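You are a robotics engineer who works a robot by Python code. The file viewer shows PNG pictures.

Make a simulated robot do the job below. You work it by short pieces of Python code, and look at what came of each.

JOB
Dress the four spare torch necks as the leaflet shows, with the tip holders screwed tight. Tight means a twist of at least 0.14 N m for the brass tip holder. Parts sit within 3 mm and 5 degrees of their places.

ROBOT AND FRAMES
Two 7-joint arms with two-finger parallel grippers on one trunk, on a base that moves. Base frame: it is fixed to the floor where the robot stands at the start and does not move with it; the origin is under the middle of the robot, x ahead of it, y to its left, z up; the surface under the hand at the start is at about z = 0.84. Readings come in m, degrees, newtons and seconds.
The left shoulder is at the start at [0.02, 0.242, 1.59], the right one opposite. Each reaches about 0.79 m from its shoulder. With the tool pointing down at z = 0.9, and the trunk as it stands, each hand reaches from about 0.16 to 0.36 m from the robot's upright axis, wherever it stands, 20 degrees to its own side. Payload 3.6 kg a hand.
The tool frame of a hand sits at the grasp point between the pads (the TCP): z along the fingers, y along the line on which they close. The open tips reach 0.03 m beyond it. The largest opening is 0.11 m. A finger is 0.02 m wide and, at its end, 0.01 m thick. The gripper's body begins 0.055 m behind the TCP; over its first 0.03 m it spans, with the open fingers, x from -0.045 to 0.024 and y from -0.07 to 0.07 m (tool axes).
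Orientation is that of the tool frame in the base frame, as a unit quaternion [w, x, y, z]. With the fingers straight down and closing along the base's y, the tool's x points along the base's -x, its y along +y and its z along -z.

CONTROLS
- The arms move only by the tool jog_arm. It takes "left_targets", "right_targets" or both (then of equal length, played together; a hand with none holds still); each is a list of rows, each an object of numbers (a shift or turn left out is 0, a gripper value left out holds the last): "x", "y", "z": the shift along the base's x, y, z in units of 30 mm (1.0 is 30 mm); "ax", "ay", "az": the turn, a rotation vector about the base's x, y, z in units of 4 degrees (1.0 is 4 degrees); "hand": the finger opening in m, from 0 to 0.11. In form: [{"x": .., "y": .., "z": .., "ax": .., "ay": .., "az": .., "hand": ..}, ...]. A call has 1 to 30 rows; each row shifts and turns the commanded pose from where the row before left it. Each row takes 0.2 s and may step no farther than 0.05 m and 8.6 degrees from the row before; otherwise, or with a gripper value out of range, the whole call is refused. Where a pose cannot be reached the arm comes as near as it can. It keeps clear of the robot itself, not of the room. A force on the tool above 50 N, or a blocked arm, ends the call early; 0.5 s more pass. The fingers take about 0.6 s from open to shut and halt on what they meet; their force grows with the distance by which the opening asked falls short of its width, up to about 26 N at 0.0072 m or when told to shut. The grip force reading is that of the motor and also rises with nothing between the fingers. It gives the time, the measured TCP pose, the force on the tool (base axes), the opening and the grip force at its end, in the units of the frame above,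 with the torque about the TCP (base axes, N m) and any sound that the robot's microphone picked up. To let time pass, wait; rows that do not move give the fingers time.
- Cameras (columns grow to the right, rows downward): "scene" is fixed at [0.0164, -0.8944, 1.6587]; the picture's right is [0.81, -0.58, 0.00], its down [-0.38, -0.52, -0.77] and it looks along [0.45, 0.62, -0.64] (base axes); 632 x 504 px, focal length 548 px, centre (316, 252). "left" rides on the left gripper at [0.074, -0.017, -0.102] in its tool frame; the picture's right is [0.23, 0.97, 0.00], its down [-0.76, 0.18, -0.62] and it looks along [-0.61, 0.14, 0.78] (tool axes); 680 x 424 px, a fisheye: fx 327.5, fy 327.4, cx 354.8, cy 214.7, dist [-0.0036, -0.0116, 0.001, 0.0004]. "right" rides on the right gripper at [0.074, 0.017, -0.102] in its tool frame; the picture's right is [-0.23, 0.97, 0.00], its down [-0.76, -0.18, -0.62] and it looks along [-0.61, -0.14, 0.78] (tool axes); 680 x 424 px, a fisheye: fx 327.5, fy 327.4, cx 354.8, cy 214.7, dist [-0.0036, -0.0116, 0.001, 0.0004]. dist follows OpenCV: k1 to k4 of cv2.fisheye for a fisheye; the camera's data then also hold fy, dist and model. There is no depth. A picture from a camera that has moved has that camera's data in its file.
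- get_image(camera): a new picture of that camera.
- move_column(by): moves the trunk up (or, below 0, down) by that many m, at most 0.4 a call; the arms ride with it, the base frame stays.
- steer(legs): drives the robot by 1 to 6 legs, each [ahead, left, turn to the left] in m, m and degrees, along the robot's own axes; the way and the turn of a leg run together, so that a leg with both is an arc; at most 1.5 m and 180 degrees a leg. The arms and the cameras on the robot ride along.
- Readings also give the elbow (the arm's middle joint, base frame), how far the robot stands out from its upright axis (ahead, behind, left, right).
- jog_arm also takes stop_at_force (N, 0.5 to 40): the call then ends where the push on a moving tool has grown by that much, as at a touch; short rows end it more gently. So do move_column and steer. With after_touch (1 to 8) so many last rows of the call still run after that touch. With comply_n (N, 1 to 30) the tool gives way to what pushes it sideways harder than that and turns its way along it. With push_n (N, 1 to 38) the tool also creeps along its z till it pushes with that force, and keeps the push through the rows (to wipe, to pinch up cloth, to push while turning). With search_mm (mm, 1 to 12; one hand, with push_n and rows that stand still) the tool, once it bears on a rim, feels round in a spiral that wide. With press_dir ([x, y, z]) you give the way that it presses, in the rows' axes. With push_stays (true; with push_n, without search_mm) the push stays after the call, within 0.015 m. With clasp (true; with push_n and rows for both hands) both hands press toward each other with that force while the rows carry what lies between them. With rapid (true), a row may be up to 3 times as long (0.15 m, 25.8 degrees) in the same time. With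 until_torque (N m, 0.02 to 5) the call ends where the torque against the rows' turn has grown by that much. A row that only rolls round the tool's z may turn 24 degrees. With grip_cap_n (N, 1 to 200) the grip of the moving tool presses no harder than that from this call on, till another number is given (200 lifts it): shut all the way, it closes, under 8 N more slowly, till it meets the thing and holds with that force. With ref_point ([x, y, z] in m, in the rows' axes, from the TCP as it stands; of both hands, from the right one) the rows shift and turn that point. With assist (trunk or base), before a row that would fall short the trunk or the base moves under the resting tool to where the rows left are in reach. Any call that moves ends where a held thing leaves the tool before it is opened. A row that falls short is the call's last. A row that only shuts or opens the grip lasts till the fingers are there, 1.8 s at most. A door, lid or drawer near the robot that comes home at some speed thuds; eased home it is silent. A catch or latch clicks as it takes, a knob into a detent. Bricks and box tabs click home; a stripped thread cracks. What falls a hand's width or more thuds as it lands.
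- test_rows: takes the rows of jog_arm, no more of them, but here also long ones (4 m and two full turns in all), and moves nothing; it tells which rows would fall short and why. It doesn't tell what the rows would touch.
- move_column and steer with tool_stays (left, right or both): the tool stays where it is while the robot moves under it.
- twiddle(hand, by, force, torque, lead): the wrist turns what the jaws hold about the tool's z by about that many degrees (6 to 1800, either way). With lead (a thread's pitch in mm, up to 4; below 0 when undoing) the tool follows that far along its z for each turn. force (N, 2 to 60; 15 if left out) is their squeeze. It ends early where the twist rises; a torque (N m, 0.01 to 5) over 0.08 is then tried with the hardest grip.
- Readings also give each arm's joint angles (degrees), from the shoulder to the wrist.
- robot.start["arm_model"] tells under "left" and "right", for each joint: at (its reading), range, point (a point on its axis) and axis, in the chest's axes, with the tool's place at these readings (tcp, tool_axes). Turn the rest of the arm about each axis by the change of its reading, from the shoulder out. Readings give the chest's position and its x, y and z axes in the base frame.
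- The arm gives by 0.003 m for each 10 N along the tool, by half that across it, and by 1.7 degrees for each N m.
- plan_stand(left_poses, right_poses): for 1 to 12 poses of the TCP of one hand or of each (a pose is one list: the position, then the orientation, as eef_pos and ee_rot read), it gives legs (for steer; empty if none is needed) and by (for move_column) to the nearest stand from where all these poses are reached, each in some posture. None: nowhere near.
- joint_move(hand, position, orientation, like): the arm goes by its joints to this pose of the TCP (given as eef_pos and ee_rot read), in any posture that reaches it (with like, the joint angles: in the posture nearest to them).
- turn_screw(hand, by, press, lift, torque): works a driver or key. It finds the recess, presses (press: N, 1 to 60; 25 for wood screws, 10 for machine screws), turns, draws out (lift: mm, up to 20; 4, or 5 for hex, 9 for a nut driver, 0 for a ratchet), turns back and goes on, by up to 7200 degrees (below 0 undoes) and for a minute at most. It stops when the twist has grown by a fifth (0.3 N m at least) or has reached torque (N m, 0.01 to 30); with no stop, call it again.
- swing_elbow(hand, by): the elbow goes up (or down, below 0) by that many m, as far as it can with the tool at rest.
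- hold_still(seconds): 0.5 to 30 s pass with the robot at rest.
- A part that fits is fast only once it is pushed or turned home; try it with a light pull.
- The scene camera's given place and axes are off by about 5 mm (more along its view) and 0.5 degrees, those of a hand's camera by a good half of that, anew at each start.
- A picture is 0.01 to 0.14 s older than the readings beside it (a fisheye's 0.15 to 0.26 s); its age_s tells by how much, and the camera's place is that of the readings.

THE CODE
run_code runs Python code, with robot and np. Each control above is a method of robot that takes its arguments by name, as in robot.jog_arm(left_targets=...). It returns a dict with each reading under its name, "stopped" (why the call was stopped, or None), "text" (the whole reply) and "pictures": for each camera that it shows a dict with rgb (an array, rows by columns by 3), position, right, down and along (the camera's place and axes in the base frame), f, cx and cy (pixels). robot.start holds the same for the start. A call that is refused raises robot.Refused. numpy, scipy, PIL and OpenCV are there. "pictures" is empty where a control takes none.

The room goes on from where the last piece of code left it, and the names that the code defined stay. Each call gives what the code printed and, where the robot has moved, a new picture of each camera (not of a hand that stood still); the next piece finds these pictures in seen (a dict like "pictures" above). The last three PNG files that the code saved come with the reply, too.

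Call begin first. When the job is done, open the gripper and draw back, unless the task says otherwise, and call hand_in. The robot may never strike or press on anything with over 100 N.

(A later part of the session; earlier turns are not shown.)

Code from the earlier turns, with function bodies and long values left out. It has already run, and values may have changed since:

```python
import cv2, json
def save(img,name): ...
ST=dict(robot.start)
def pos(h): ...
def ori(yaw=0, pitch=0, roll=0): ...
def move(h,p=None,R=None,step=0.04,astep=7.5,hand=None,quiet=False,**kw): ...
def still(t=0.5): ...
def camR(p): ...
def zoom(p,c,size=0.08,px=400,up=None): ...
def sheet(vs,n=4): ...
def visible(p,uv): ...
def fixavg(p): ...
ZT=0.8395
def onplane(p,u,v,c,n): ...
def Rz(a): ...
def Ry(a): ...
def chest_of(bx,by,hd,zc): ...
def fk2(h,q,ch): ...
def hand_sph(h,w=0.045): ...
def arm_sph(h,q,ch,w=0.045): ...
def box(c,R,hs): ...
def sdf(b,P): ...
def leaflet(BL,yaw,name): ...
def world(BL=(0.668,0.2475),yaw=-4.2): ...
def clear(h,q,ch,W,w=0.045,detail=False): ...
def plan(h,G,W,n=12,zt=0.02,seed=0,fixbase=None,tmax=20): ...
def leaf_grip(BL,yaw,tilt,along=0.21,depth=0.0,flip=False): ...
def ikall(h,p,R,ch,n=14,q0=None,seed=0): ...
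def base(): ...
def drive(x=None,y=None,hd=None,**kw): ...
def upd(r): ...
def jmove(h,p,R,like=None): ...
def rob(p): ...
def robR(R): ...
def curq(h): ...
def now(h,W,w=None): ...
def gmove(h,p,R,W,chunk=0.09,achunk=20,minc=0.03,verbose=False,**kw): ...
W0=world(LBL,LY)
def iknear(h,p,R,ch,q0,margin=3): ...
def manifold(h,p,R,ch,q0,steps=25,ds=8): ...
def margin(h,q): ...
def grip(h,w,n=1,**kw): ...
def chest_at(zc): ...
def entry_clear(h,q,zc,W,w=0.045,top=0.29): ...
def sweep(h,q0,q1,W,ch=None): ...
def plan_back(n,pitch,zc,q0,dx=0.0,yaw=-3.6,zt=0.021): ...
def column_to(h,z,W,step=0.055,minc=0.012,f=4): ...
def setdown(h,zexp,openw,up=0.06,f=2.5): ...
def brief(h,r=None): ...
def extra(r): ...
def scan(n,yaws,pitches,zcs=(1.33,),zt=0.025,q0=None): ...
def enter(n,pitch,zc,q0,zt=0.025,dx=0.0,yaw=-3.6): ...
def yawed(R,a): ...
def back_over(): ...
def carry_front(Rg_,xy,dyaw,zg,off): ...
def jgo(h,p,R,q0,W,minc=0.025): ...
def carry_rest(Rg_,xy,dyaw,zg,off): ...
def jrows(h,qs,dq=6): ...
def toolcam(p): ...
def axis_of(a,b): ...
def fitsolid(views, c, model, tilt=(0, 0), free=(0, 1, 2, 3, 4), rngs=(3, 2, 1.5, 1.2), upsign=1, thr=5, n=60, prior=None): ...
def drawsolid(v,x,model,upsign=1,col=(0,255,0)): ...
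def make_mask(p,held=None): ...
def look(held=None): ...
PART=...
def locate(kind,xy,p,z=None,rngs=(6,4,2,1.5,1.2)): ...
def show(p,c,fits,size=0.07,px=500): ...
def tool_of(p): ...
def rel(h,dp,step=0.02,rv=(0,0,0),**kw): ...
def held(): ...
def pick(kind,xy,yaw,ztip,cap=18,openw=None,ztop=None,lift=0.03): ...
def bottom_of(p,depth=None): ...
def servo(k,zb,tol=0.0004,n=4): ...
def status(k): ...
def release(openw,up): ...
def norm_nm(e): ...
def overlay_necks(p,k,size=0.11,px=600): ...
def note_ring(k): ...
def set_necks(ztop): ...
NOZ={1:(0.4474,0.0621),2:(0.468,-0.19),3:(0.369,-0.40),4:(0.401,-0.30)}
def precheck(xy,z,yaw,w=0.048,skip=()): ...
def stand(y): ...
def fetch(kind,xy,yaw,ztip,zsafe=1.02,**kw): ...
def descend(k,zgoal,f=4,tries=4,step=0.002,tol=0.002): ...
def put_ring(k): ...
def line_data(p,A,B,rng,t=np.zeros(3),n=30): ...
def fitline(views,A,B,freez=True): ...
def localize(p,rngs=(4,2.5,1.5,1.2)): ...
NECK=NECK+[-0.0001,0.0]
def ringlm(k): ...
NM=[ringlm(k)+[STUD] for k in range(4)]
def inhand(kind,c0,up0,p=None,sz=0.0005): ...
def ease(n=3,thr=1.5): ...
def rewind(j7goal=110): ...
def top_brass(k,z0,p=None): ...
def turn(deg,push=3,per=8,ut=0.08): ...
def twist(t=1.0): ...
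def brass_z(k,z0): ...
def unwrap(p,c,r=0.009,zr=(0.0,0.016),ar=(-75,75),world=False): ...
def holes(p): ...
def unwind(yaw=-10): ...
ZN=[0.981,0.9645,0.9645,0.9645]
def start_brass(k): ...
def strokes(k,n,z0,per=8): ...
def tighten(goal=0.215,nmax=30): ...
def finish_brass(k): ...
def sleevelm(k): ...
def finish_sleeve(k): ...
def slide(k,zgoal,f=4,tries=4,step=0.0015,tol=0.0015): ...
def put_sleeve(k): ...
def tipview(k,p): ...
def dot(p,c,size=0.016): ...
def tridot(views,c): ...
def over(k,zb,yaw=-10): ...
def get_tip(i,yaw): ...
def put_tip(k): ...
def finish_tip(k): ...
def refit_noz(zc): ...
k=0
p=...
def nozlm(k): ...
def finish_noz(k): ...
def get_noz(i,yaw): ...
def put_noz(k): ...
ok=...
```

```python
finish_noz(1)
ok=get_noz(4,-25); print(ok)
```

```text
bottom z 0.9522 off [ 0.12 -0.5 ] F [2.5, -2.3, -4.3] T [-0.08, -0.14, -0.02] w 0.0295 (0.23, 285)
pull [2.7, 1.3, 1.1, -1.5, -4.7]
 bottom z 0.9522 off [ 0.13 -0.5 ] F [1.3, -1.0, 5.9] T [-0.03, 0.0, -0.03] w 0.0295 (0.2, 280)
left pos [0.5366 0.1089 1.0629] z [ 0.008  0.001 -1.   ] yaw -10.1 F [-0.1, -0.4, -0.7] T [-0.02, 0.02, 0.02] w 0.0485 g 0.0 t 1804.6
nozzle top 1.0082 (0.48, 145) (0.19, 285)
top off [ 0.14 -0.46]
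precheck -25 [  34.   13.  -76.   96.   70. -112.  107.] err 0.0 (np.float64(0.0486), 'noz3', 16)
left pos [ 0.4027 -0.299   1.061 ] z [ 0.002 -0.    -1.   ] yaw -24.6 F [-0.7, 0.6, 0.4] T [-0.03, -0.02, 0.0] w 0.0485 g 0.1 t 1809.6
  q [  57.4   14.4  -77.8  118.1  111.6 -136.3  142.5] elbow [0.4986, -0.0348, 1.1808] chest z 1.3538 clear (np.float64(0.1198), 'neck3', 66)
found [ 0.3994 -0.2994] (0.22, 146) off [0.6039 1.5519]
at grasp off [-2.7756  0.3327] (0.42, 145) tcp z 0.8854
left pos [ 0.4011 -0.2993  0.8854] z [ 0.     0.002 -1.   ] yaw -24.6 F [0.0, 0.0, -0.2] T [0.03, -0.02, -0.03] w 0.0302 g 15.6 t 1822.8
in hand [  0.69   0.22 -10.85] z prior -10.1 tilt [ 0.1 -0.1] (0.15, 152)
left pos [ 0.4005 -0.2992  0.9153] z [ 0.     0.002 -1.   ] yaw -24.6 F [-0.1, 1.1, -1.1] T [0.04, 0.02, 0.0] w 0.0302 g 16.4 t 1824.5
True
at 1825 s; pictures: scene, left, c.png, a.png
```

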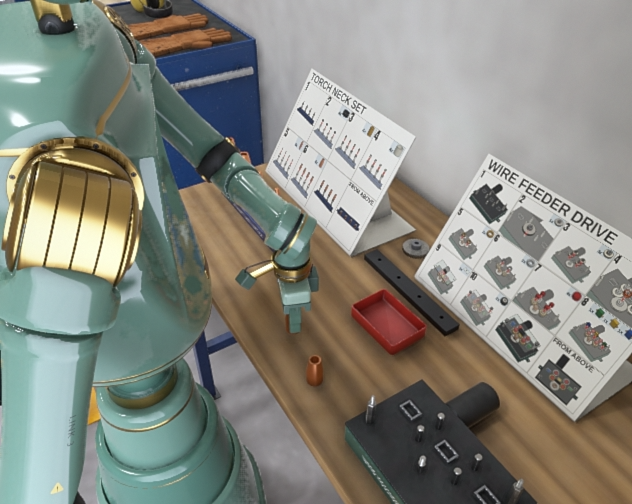

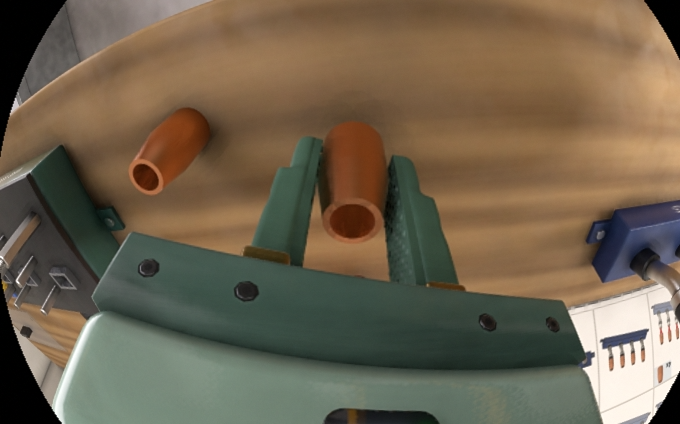

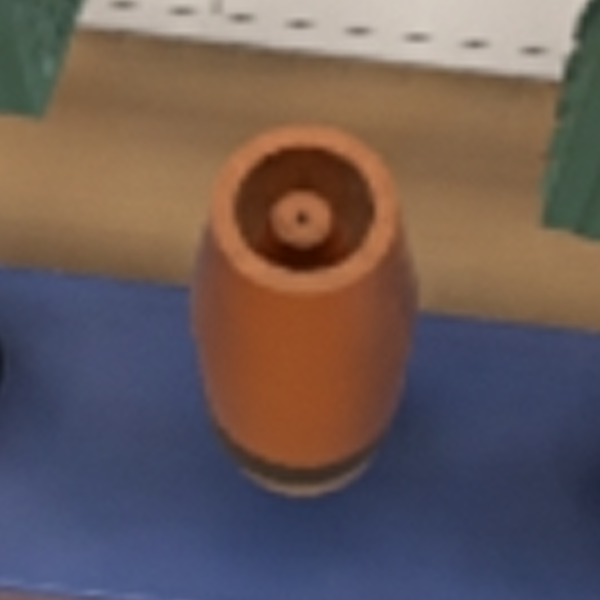

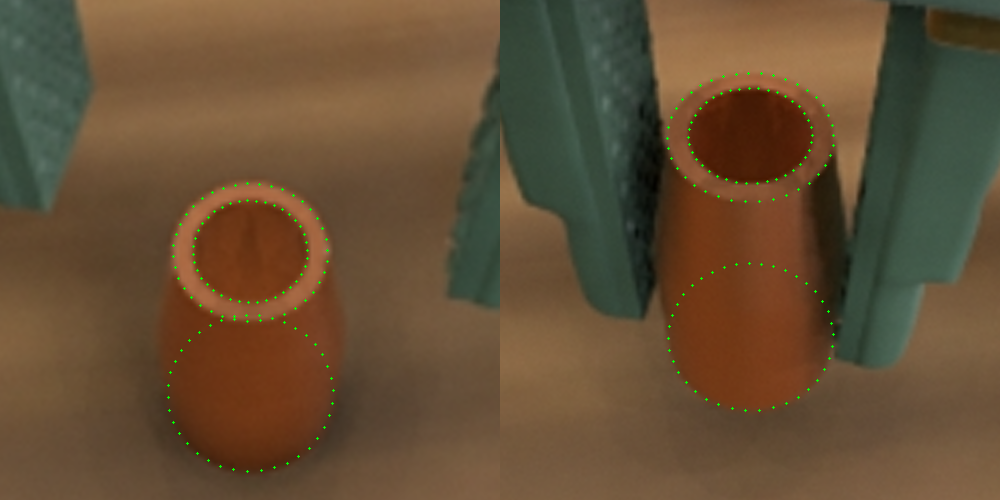

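```python
move('left',[*pos('left')[:2],0.99],None,quiet=True)
ok=gmove('left',[0.48,-0.15,1.075],ori(-15,0),W0,chunk=0.15,achunk=40,minc=0.015)
if ok: ok=put_noz(2); print(ok)
if ok: finish_noz(2)
```

```text
left pos [ 0.4786 -0.1484  1.0748] z [ 0.001 -0.004 -1.   ] yaw -15.1 F [0.4, -0.4, -1.1] T [0.01, 0.01, 0.03] w 0.0302 g 15.6 t 1827.8
  q [  48.9   45.4  -60.9  132.5  114.4 -133.5  130.6] elbow [0.4847, 0.135, 1.1958] chest z 1.3511 clear (np.float64(0.0893), 'neck3', 7)
left pos [0.5317 0.0278 1.0713] z [-0.002  0.004 -1.   ] yaw -10.3 F [-0.3, -0.1, -1.2] T [-0.01, 0.0, 0.03] w 0.0302 g 15.8 t 1830.7
  q [  21.5   80.9  -34.7  130.5  105.2 -101.9   87.3] elbow [0.3897, 0.2781, 1.2996] chest z 1.3531 clear (np.float64(0.0463), 'neck2', 7)
 err mm [ 0.83 -0.06 -8.89] tilt [-0.19 -0.25] t [ 0.3 -0.1 -0.3] (0.2, 283)
 err mm [-0.89  0.03 -0.92] tilt [-0.19 -0.24] t [-0.  -0.6 -0.7] (0.2, 289)
 err mm [ 0.37  0.01 -1.06] tilt [-0.14 -0.2 ] t [ 0.8 -0.3 -1. ] (0.21, 275)
  >> stopped in row 9 (left hand): touch
 bottom z 0.9720 off [-1.  -1.5] F [-0.7, -0.4, 1.3] T [0.01, -0.02, -0.02] w 0.0302 (0.22, 273)
  >> stopped in row 5 (left hand): touch
 bottom z 0.9718 off [-0.22 -0.65] F [1.3, -0.1, 0.1] T [-0.02, -0.04, 0.01] w 0.0302 (0.23, 274)
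 bottom z 0.9611 off [ 0.06 -0.86] F [1.4, -1.9, 1.3] T [0.01, -0.08, -0.01] w 0.0302 (0.23, 267)
 bottom z 0.9564 off [ 0.1  -1.21] F [-0.3, 1.9, 10.9] T [0.06, -0.01, -0.03] w 0.0296 (0.23, 266)
  >> heard: snap
 bottom z 0.9506 off [ 0.37 -1.09] F [1.5, 1.4, 15.4] T [-0.01, -0.03, -0.05] w 0.0296 (0.23, 271)
True
 bottom z 0.9505 off [ 0.35 -1.02] F [3.0, -2.5, -4.1] T [-0.05, -0.1, -0.04] w 0.0296 (0.21, 264)
pull [3.2, 3.3, 0.9, 0.4, -1.9, -3.6]
 bottom z 0.9506 off [ 0.33 -1.09] F [2.0, 0.0, 6.4] T [-0.07, -0.02, -0.09] w 0.0296 (0.23, 271)
left pos [0.5307 0.0275 1.0644] z [ 0.002  0.002 -1.   ] yaw -9.9 F [-0.8, -0.1, -0.6] T [-0.01, 0.05, 0.01] w 0.0477 g 0.1 t 1868.6
nozzle top 1.0085 (0.7, 72) (0.2, 282)
top off [ 0.38 -1.18]
at 1869 s; pictures: scene, left, b.png, c.png
```

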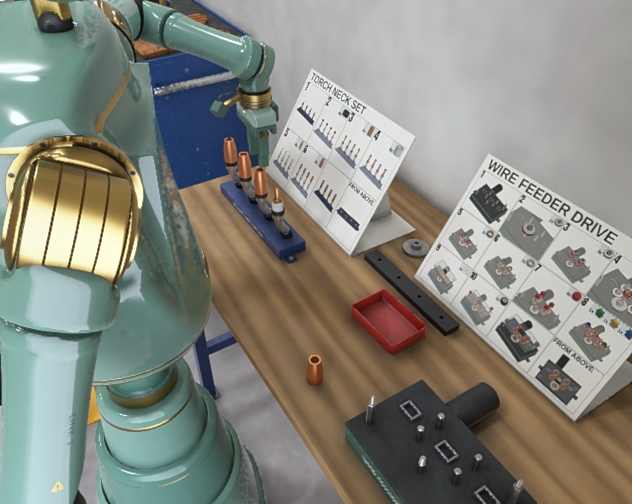

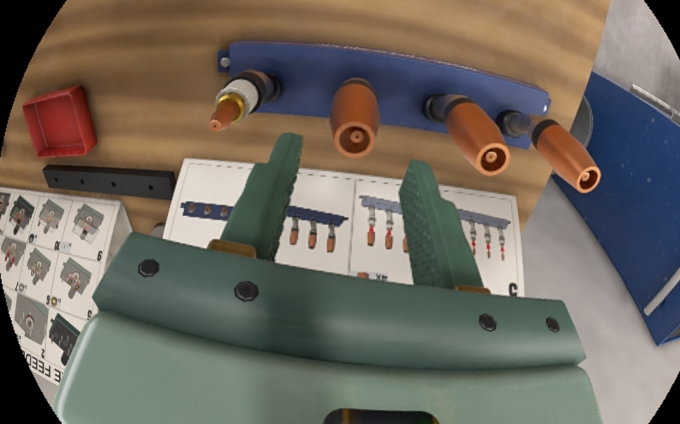

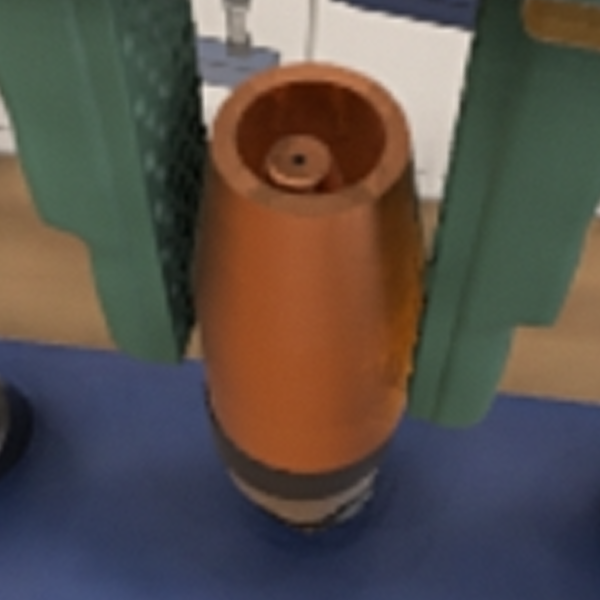

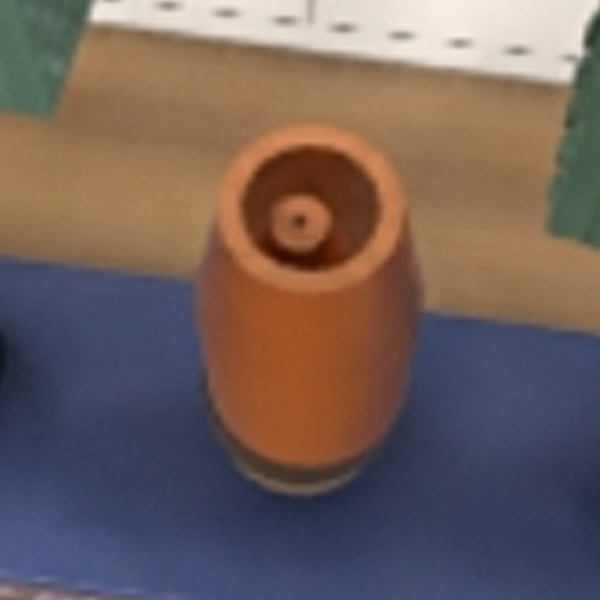

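```python
ok=precheck(NOZ[3],ZT+0.044,-35,0.048,('noz3',))
if ok:
    del W0['noz3']
    ok=gmove('left',[0.46,-0.20,1.06],ori(-25,0),W0,chunk=0.15,achunk=40,minc=0.015) and gmove('left',[*NOZ[3],0.98],ori(-35,0),W0,chunk=0.15,achunk=40,minc=0.015)
if ok: ok=pick('noz',NOZ[3],-35,ZT+0.014,cap=18,openw=0.048); print(ok)
```

```text
precheck -35 [  34.   -7.  -75.   75.   64. -110.   95.] err 0.0 (np.float64(0.0574), 'post1', 14)
left pos [ 0.4596 -0.1977  1.0622] z [-0.002  0.002 -1.   ] yaw -24.7 F [-0.3, 0.0, -0.3] T [-0.01, 0.01, 0.02] w 0.0477 g 0.1 t 1871.7
  q [  51.    35.2  -66.8  128.3  112.8 -136.2  128.8] elbow [0.494, 0.0837, 1.1828] chest z 1.3536 clear (np.float64(0.1208), 'neck1', 66)
left pos [ 0.3696 -0.4016  0.9817] z [-0.002  0.001 -1.   ] yaw -35.3 F [0.4, 0.4, 0.5] T [-0.01, -0.02, -0.04] w 0.0477 g 0.1 t 1874.1
  q [  42.5   -5.4  -74.9   90.5   86.5 -131.1  115.2] elbow [0.4126, -0.1206, 1.122] chest z 1.3538 clear (np.float64(0.0982), 'post1', 14)
found [ 0.3769 -0.4008] (0.19, 146) off [ 8.1615 -0.6579]
at grasp off [ 0.6565 -0.5393] (0.45, 139) tcp z 0.8828
left pos [ 0.3768 -0.402   0.8826] z [-0.004 -0.001 -1.   ] yaw -35.3 F [-0.6, 1.3, 1.2] T [0.01, 0.03, -0.01] w 0.0299 g 15.7 t 1882.8
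in hand [  0.77   0.12 -13.82] z prior -12.7 tilt [0.1 0.2] (0.18, 154)
left pos [ 0.3783 -0.4003  0.9133] z [-0.004 -0.001 -1.   ] yaw -35.3 F [0.3, -0.2, -0.6] T [0.01, 0.0, -0.01] w 0.0299 g 15.2 t 1884.6
True
at 1885 s; pictures: scene, left, a.png
```

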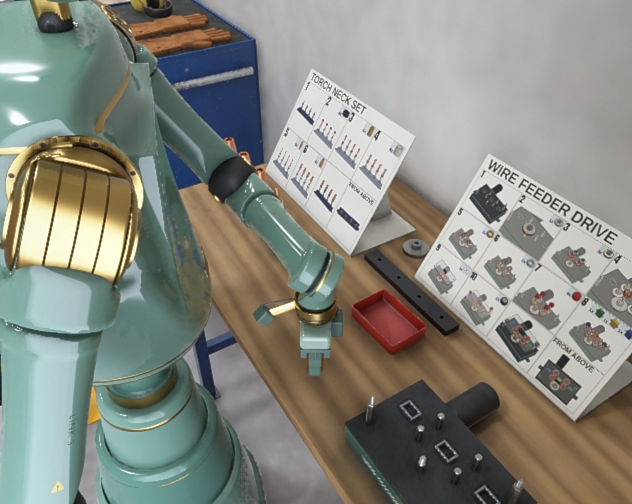

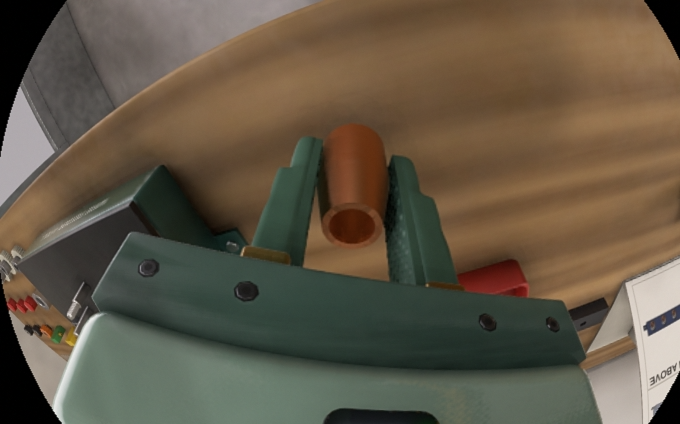

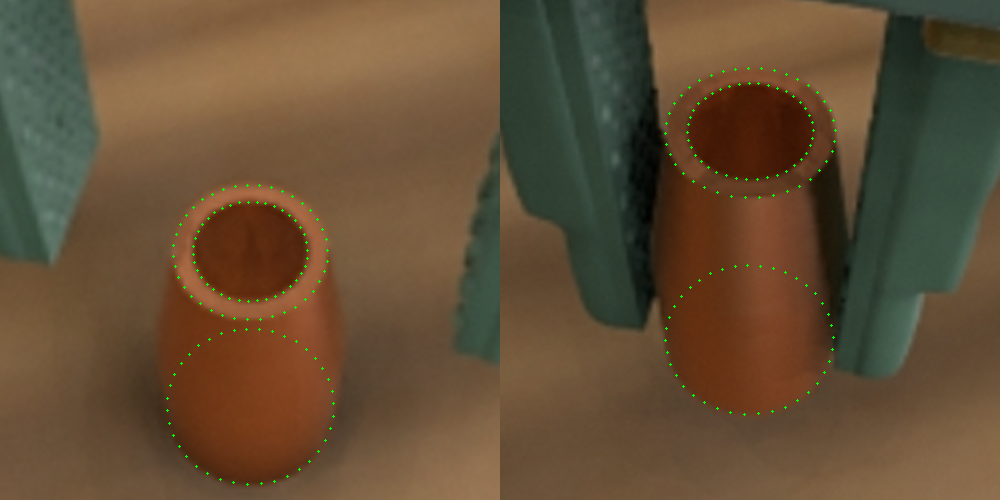

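```python
move('left',[*pos('left')[:2],0.98],None,quiet=True)
ok=gmove('left',[0.48,-0.17,1.075],ori(-20,0),W0,chunk=0.15,achunk=40,minc=0.015)
if ok: ok=put_noz(3); print(ok)
if ok: finish_noz(3)
```

```text
left pos [ 0.4797 -0.1695  1.0742] z [ 0.003  0.008 -1.   ] yaw -19.8 F [0.5, -0.3, -1.7] T [0.0, -0.04, 0.02] w 0.0299 g 15.8 t 1888.3
  q [  50.1   40.7  -62.4  129.8  115.7 -137.   129.9] elbow [0.4913, 0.1076, 1.1937] chest z 1.3535 clear (np.float64(0.1064), 'neck3', 8)
left pos [ 0.5247 -0.0505  1.0722] z [-0.    -0.002 -1.   ] yaw -10.1 F [0.3, -0.2, -0.6] T [0.01, -0.01, 0.02] w 0.0299 g 15.8 t 1889.9
  q [  33.7   62.6  -42.3  131.3  110.5 -123.7  109.5] elbow [0.4312, 0.2192, 1.2265] chest z 1.3532 clear (np.float64(0.0484), 'neck3', 7)
 err mm [ 0.85 -1.66 -6.99] tilt [-0.25 -0.03] t [-0.3  0.3 -0.9] (0.17, 284)
 err mm [-0.16  0.02 -0.53] tilt [-0.27  0.01] t [ 0.  -0.3  1. ] (0.18, 286)
 err mm [ 0.19 -0.58  0.01] tilt [-0.23 -0.  ] t [ 0.9  0.4 -1. ] (0.17, 246)
 err mm [-0.23  0.86  0.49] tilt [-0.24 -0.04] t [ 1.2  0.3 -0.9] (0.16, 238)
 err mm [-0.77 -0.99 -0.42] tilt [-0.25 -0.02] t [-0.1 -0.5 -0.6] (0.15, 250)
  >> stopped in row 20 (left hand): touch
 bottom z 0.9591 off [ 0.3  -0.75] F [-0.4, 0.1, -3.9] T [-0.01, 0.03, 0.03] w 0.0299 (0.16, 217)
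 bottom z 0.9559 off [ 0.5  -0.95] F [-0.5, 2.4, 10.6] T [0.11, 0.09, 0.02] w 0.0296 (0.16, 214)
  >> heard: snap
 bottom z 0.9507 off [ 0.66 -1.08] F [-2.4, 2.4, 16.2] T [0.08, 0.04, -0.09] w 0.0297 (0.17, 212)
True
 bottom z 0.9507 off [ 0.62 -1.06] F [-1.8, -0.5, -5.1] T [0.0, -0.03, -0.06] w 0.0297 (0.19, 213)
pull [5.6, 2.7, 0.5, 1.3, -1.8, -5.9]
 bottom z 0.9508 off [ 0.72 -1.13] F [-2.9, 1.0, 7.6] T [0.08, 0.05, -0.02] w 0.0297 (0.17, 210)
left pos [ 0.5278 -0.0535  1.0625] z [-0.    -0.002 -1.   ] yaw -10.1 F [-0.3, -0.1, -0.1] T [0.01, 0.0, 0.03] w 0.0477 g 0.0 t 1926.5
nozzle top 1.0076 (0.66, 58) (0.19, 287)
top off [ 0.33 -1.36]
at 1927 s; pictures: scene, left, b.png, c.png
```

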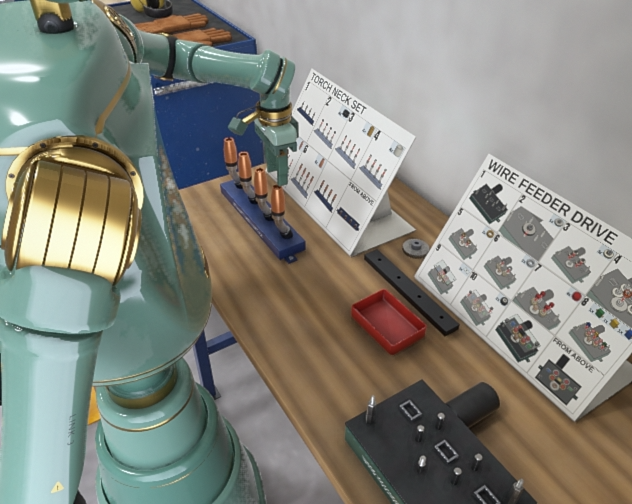

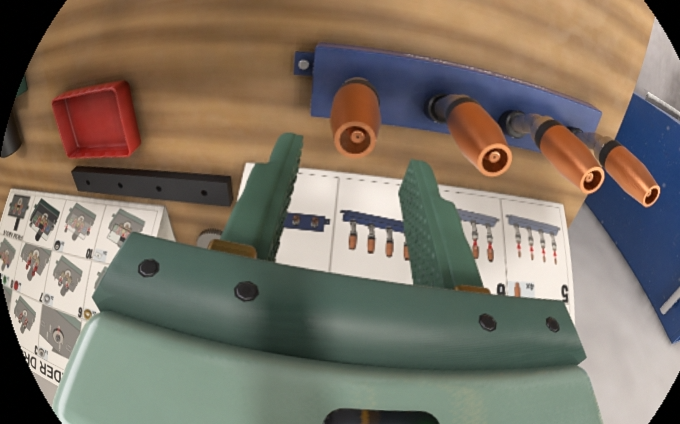

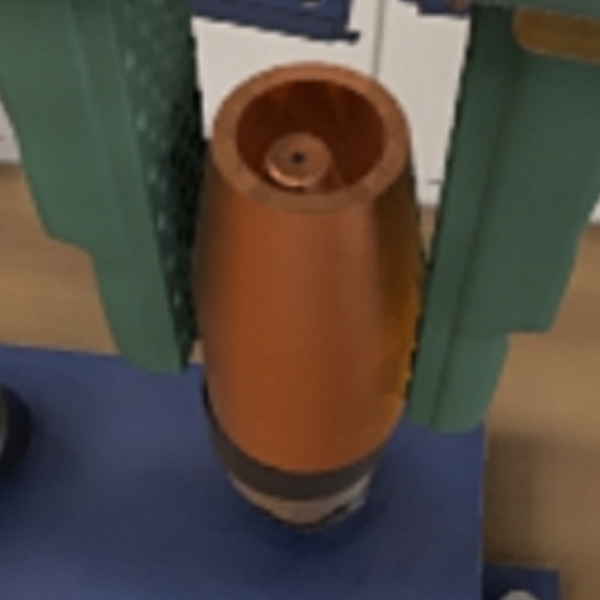

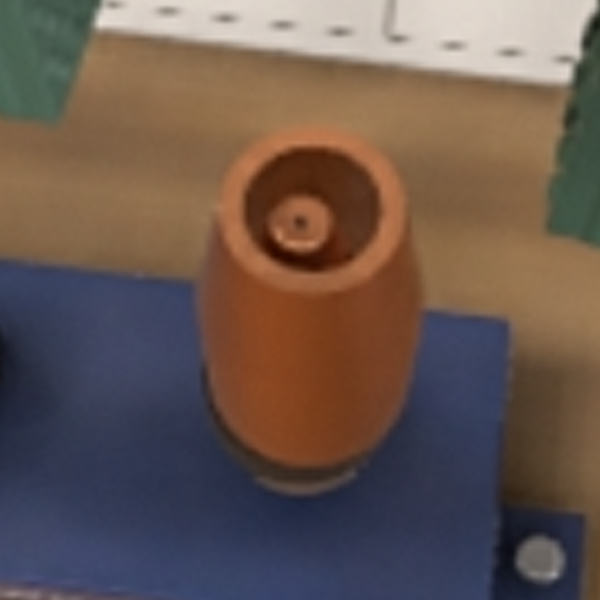

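```python
pa=localize(look())
gmove('left',[0.48,0.07,1.08],ori(-10,0),W0,chunk=0.15,achunk=40,minc=0.015); pb=localize(look())
gmove('left',[0.48,-0.16,1.07],ori(-20,0),W0,chunk=0.15,achunk=40,minc=0.015); pc=localize(look())
for k in range(4):
    try:
        f=fitsolid([pa,pb,pc],[*NECK[k],1.008],PART['noz']['model'],rngs=(3,2,1.5,1.2)); print(k,'top z %.4f'%f[0][2],'off',((f[0][:2]-NECK[k])*1000).round(1),'tilt',np.degrees(f[0][3:]).round(1),f[1:])
    except Exception as e: print(k,e)
save(sheet([zoom(pb,[*NECK[k],0.97],0.10,400) for k in range(4)],4),'a.png')
s1=robot.get_image(camera='scene')['pictures']['scene']; s0=robot.start['pictures']['scene']
from PIL import Image
Image.fromarray(np.hstack([cv2.resize(s0['rgb'],None,fx=1.5,fy=1.5,interpolation=cv2.INTER_CUBIC),cv2.resize(s1['rgb'],None,fx=1.5,fy=1.5,interpolation=cv2.INTER_CUBIC)])).save('b.png')
```

```text
left pos [0.4791 0.0697 1.083 ] z [ 0.004 -0.002 -1.   ] yaw -9.8 F [0.0, -0.8, 0.0] T [-0.03, 0.02, 0.01] w 0.0477 g 0.0 t 1929.1
  q [ 11.6 105.6 -38.8 140.6  96.2 -70.   77.7] elbow [0.3615, 0.2868, 1.4235] chest z 1.3521 clear (np.float64(0.0615), 'neck1', 7)
left pos [ 0.4786 -0.1581  1.0693] z [-0.003  0.009 -1.   ] yaw -19.8 F [0.1, -0.4, 1.0] T [0.02, 0.0, -0.01] w 0.0477 g 0.1 t 1932.0
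  q [  46.5   42.1  -59.5  130.7  115.2 -138.2  128.5] elbow [0.4819, 0.1202, 1.1855] chest z 1.353 clear (np.float64(0.0842), 'neck3', 8)
0 top z 1.0081 off [ 0.3 -0.1] tilt [0.4 0.2] (0.14, 304)
1 top z 1.0082 off [ 0.  -0.4] tilt [-0.1  0.1] (0.14, 314)
2 top z 1.0081 off [ 0.3 -1.1] tilt [ 0.4 -0. ] (0.11, 327)
3 top z 1.0080 off [ 0.3 -1.3] tilt [0.3 0. ] (0.14, 423)
at 1932 s; pictures: scene, left, a.png, b.png
```

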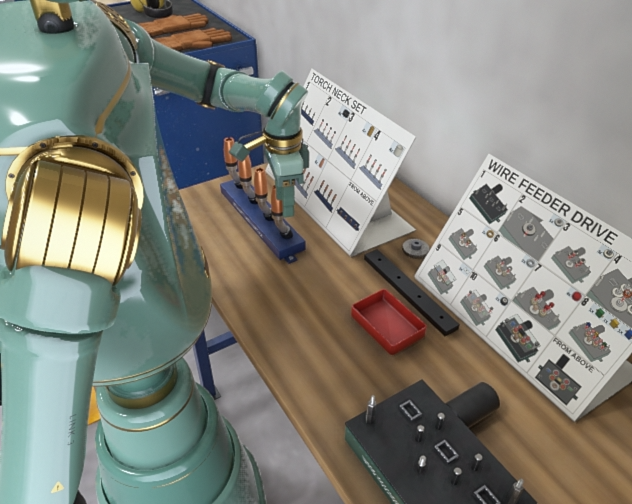

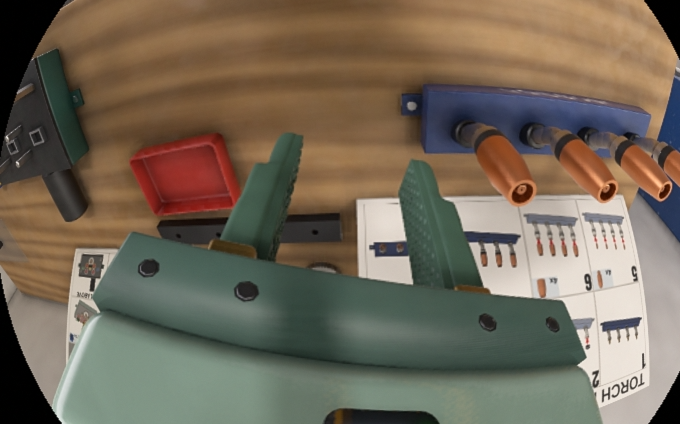

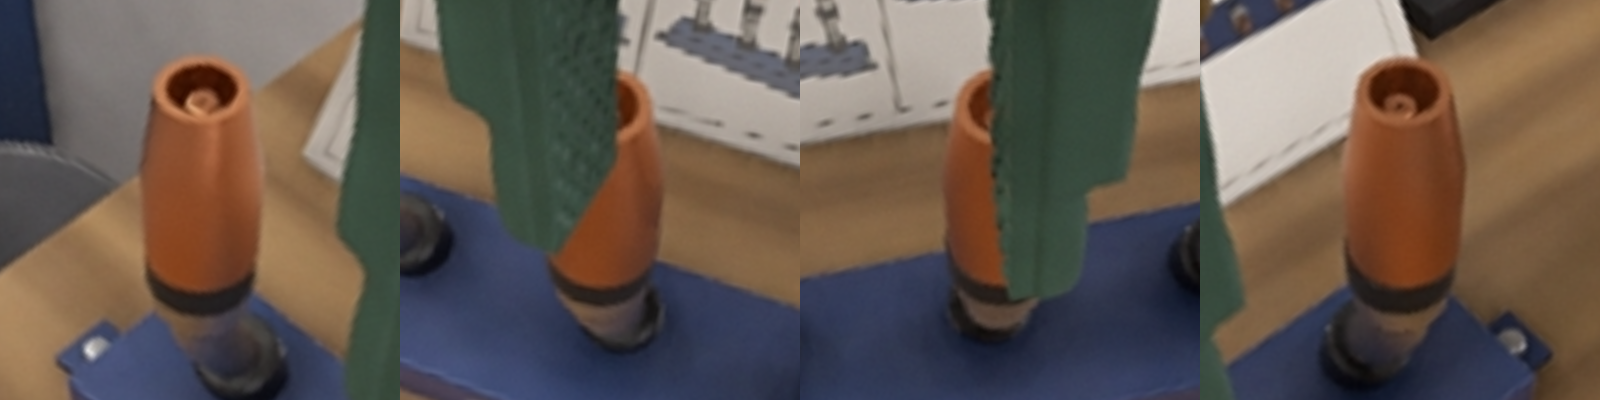

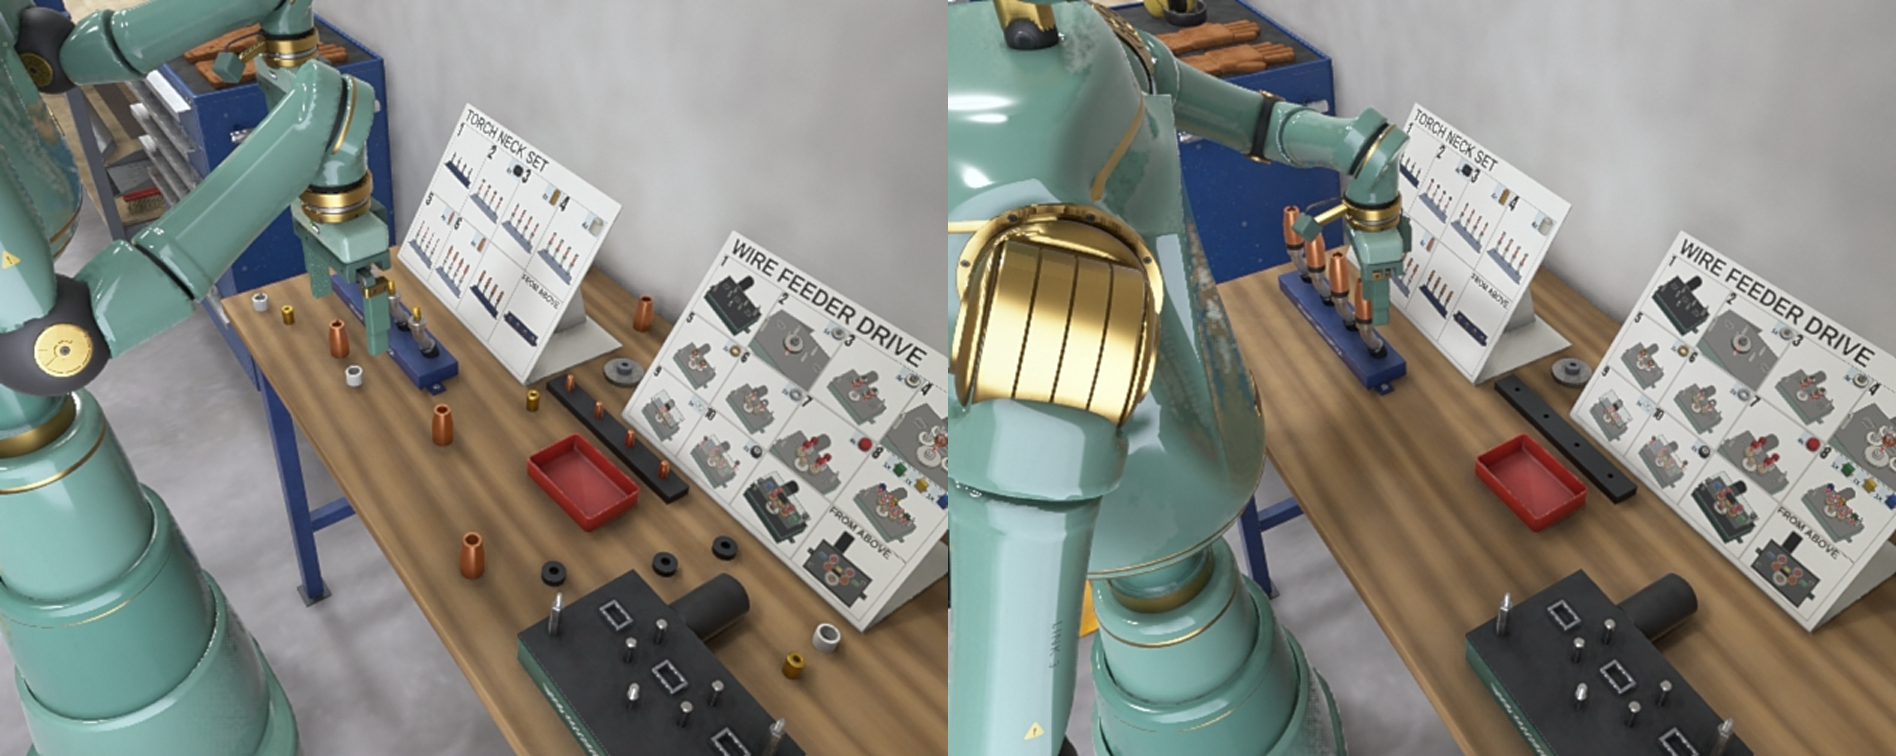

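```python
grip('left',0.08)
upd(robot.move_column(by=0.13)); still(1.0); brief('left'); brief('right'); now('left',W0)
```

```text
left pos [ 0.4791 -0.1595  1.1989] z [-0.007  0.005 -1.   ] yaw -19.8 F [0.6, 0.6, 0.0] T [0.02, 0.01, -0.07] w 0.0798 g 0.1 t 1936.1
right pos [ 0.1026 -0.5624  0.7867] z [ 0.002 -0.    -1.   ] yaw -19.8 F [-0.1, 0.4, 0.0] T [-0.03, -0.01, -0.01] w 0.0502 g 0.0 t 1936.1
  q [  74.3   46.8  -92.   128.1  105.8 -104.3  115.4] elbow [0.5171, 0.1269, 1.4168] chest z 1.4846 clear (np.float64(0.1814), 'neck3', 8)
at 1936 s; pictures: scene, right, left
```

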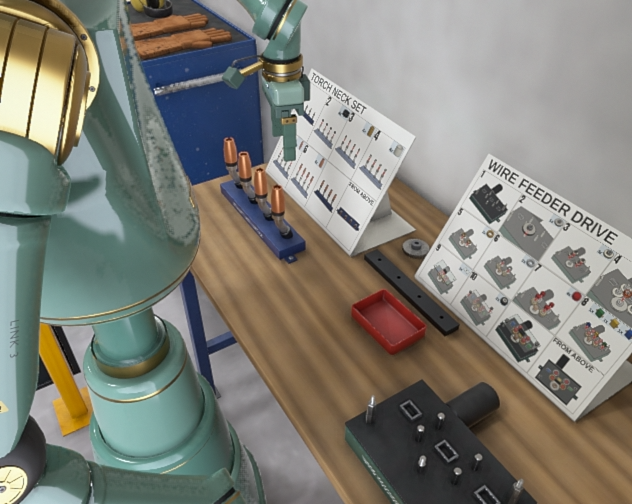

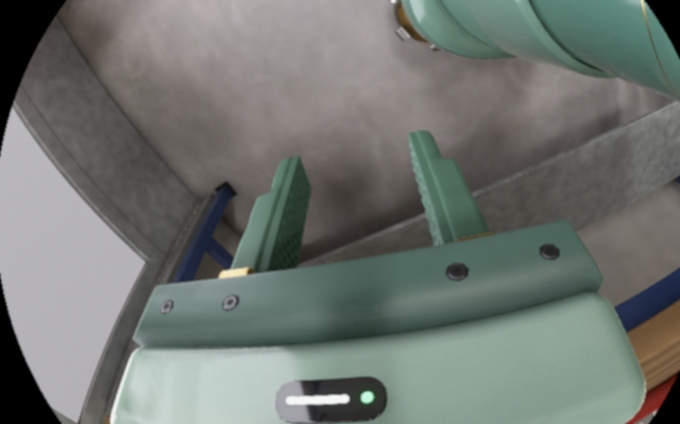

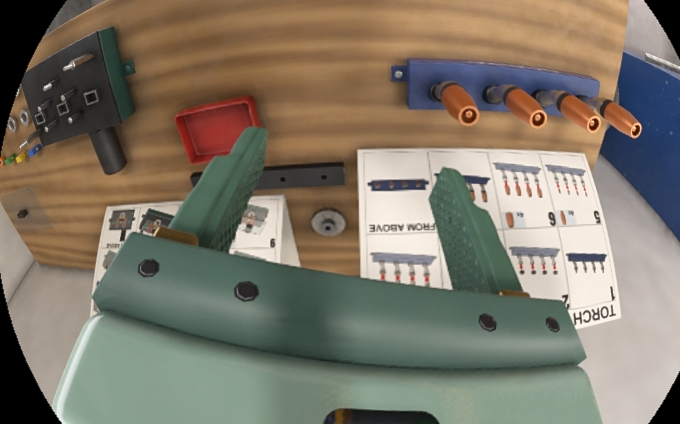

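Request:
hand_in()

```text
Handed in.
```

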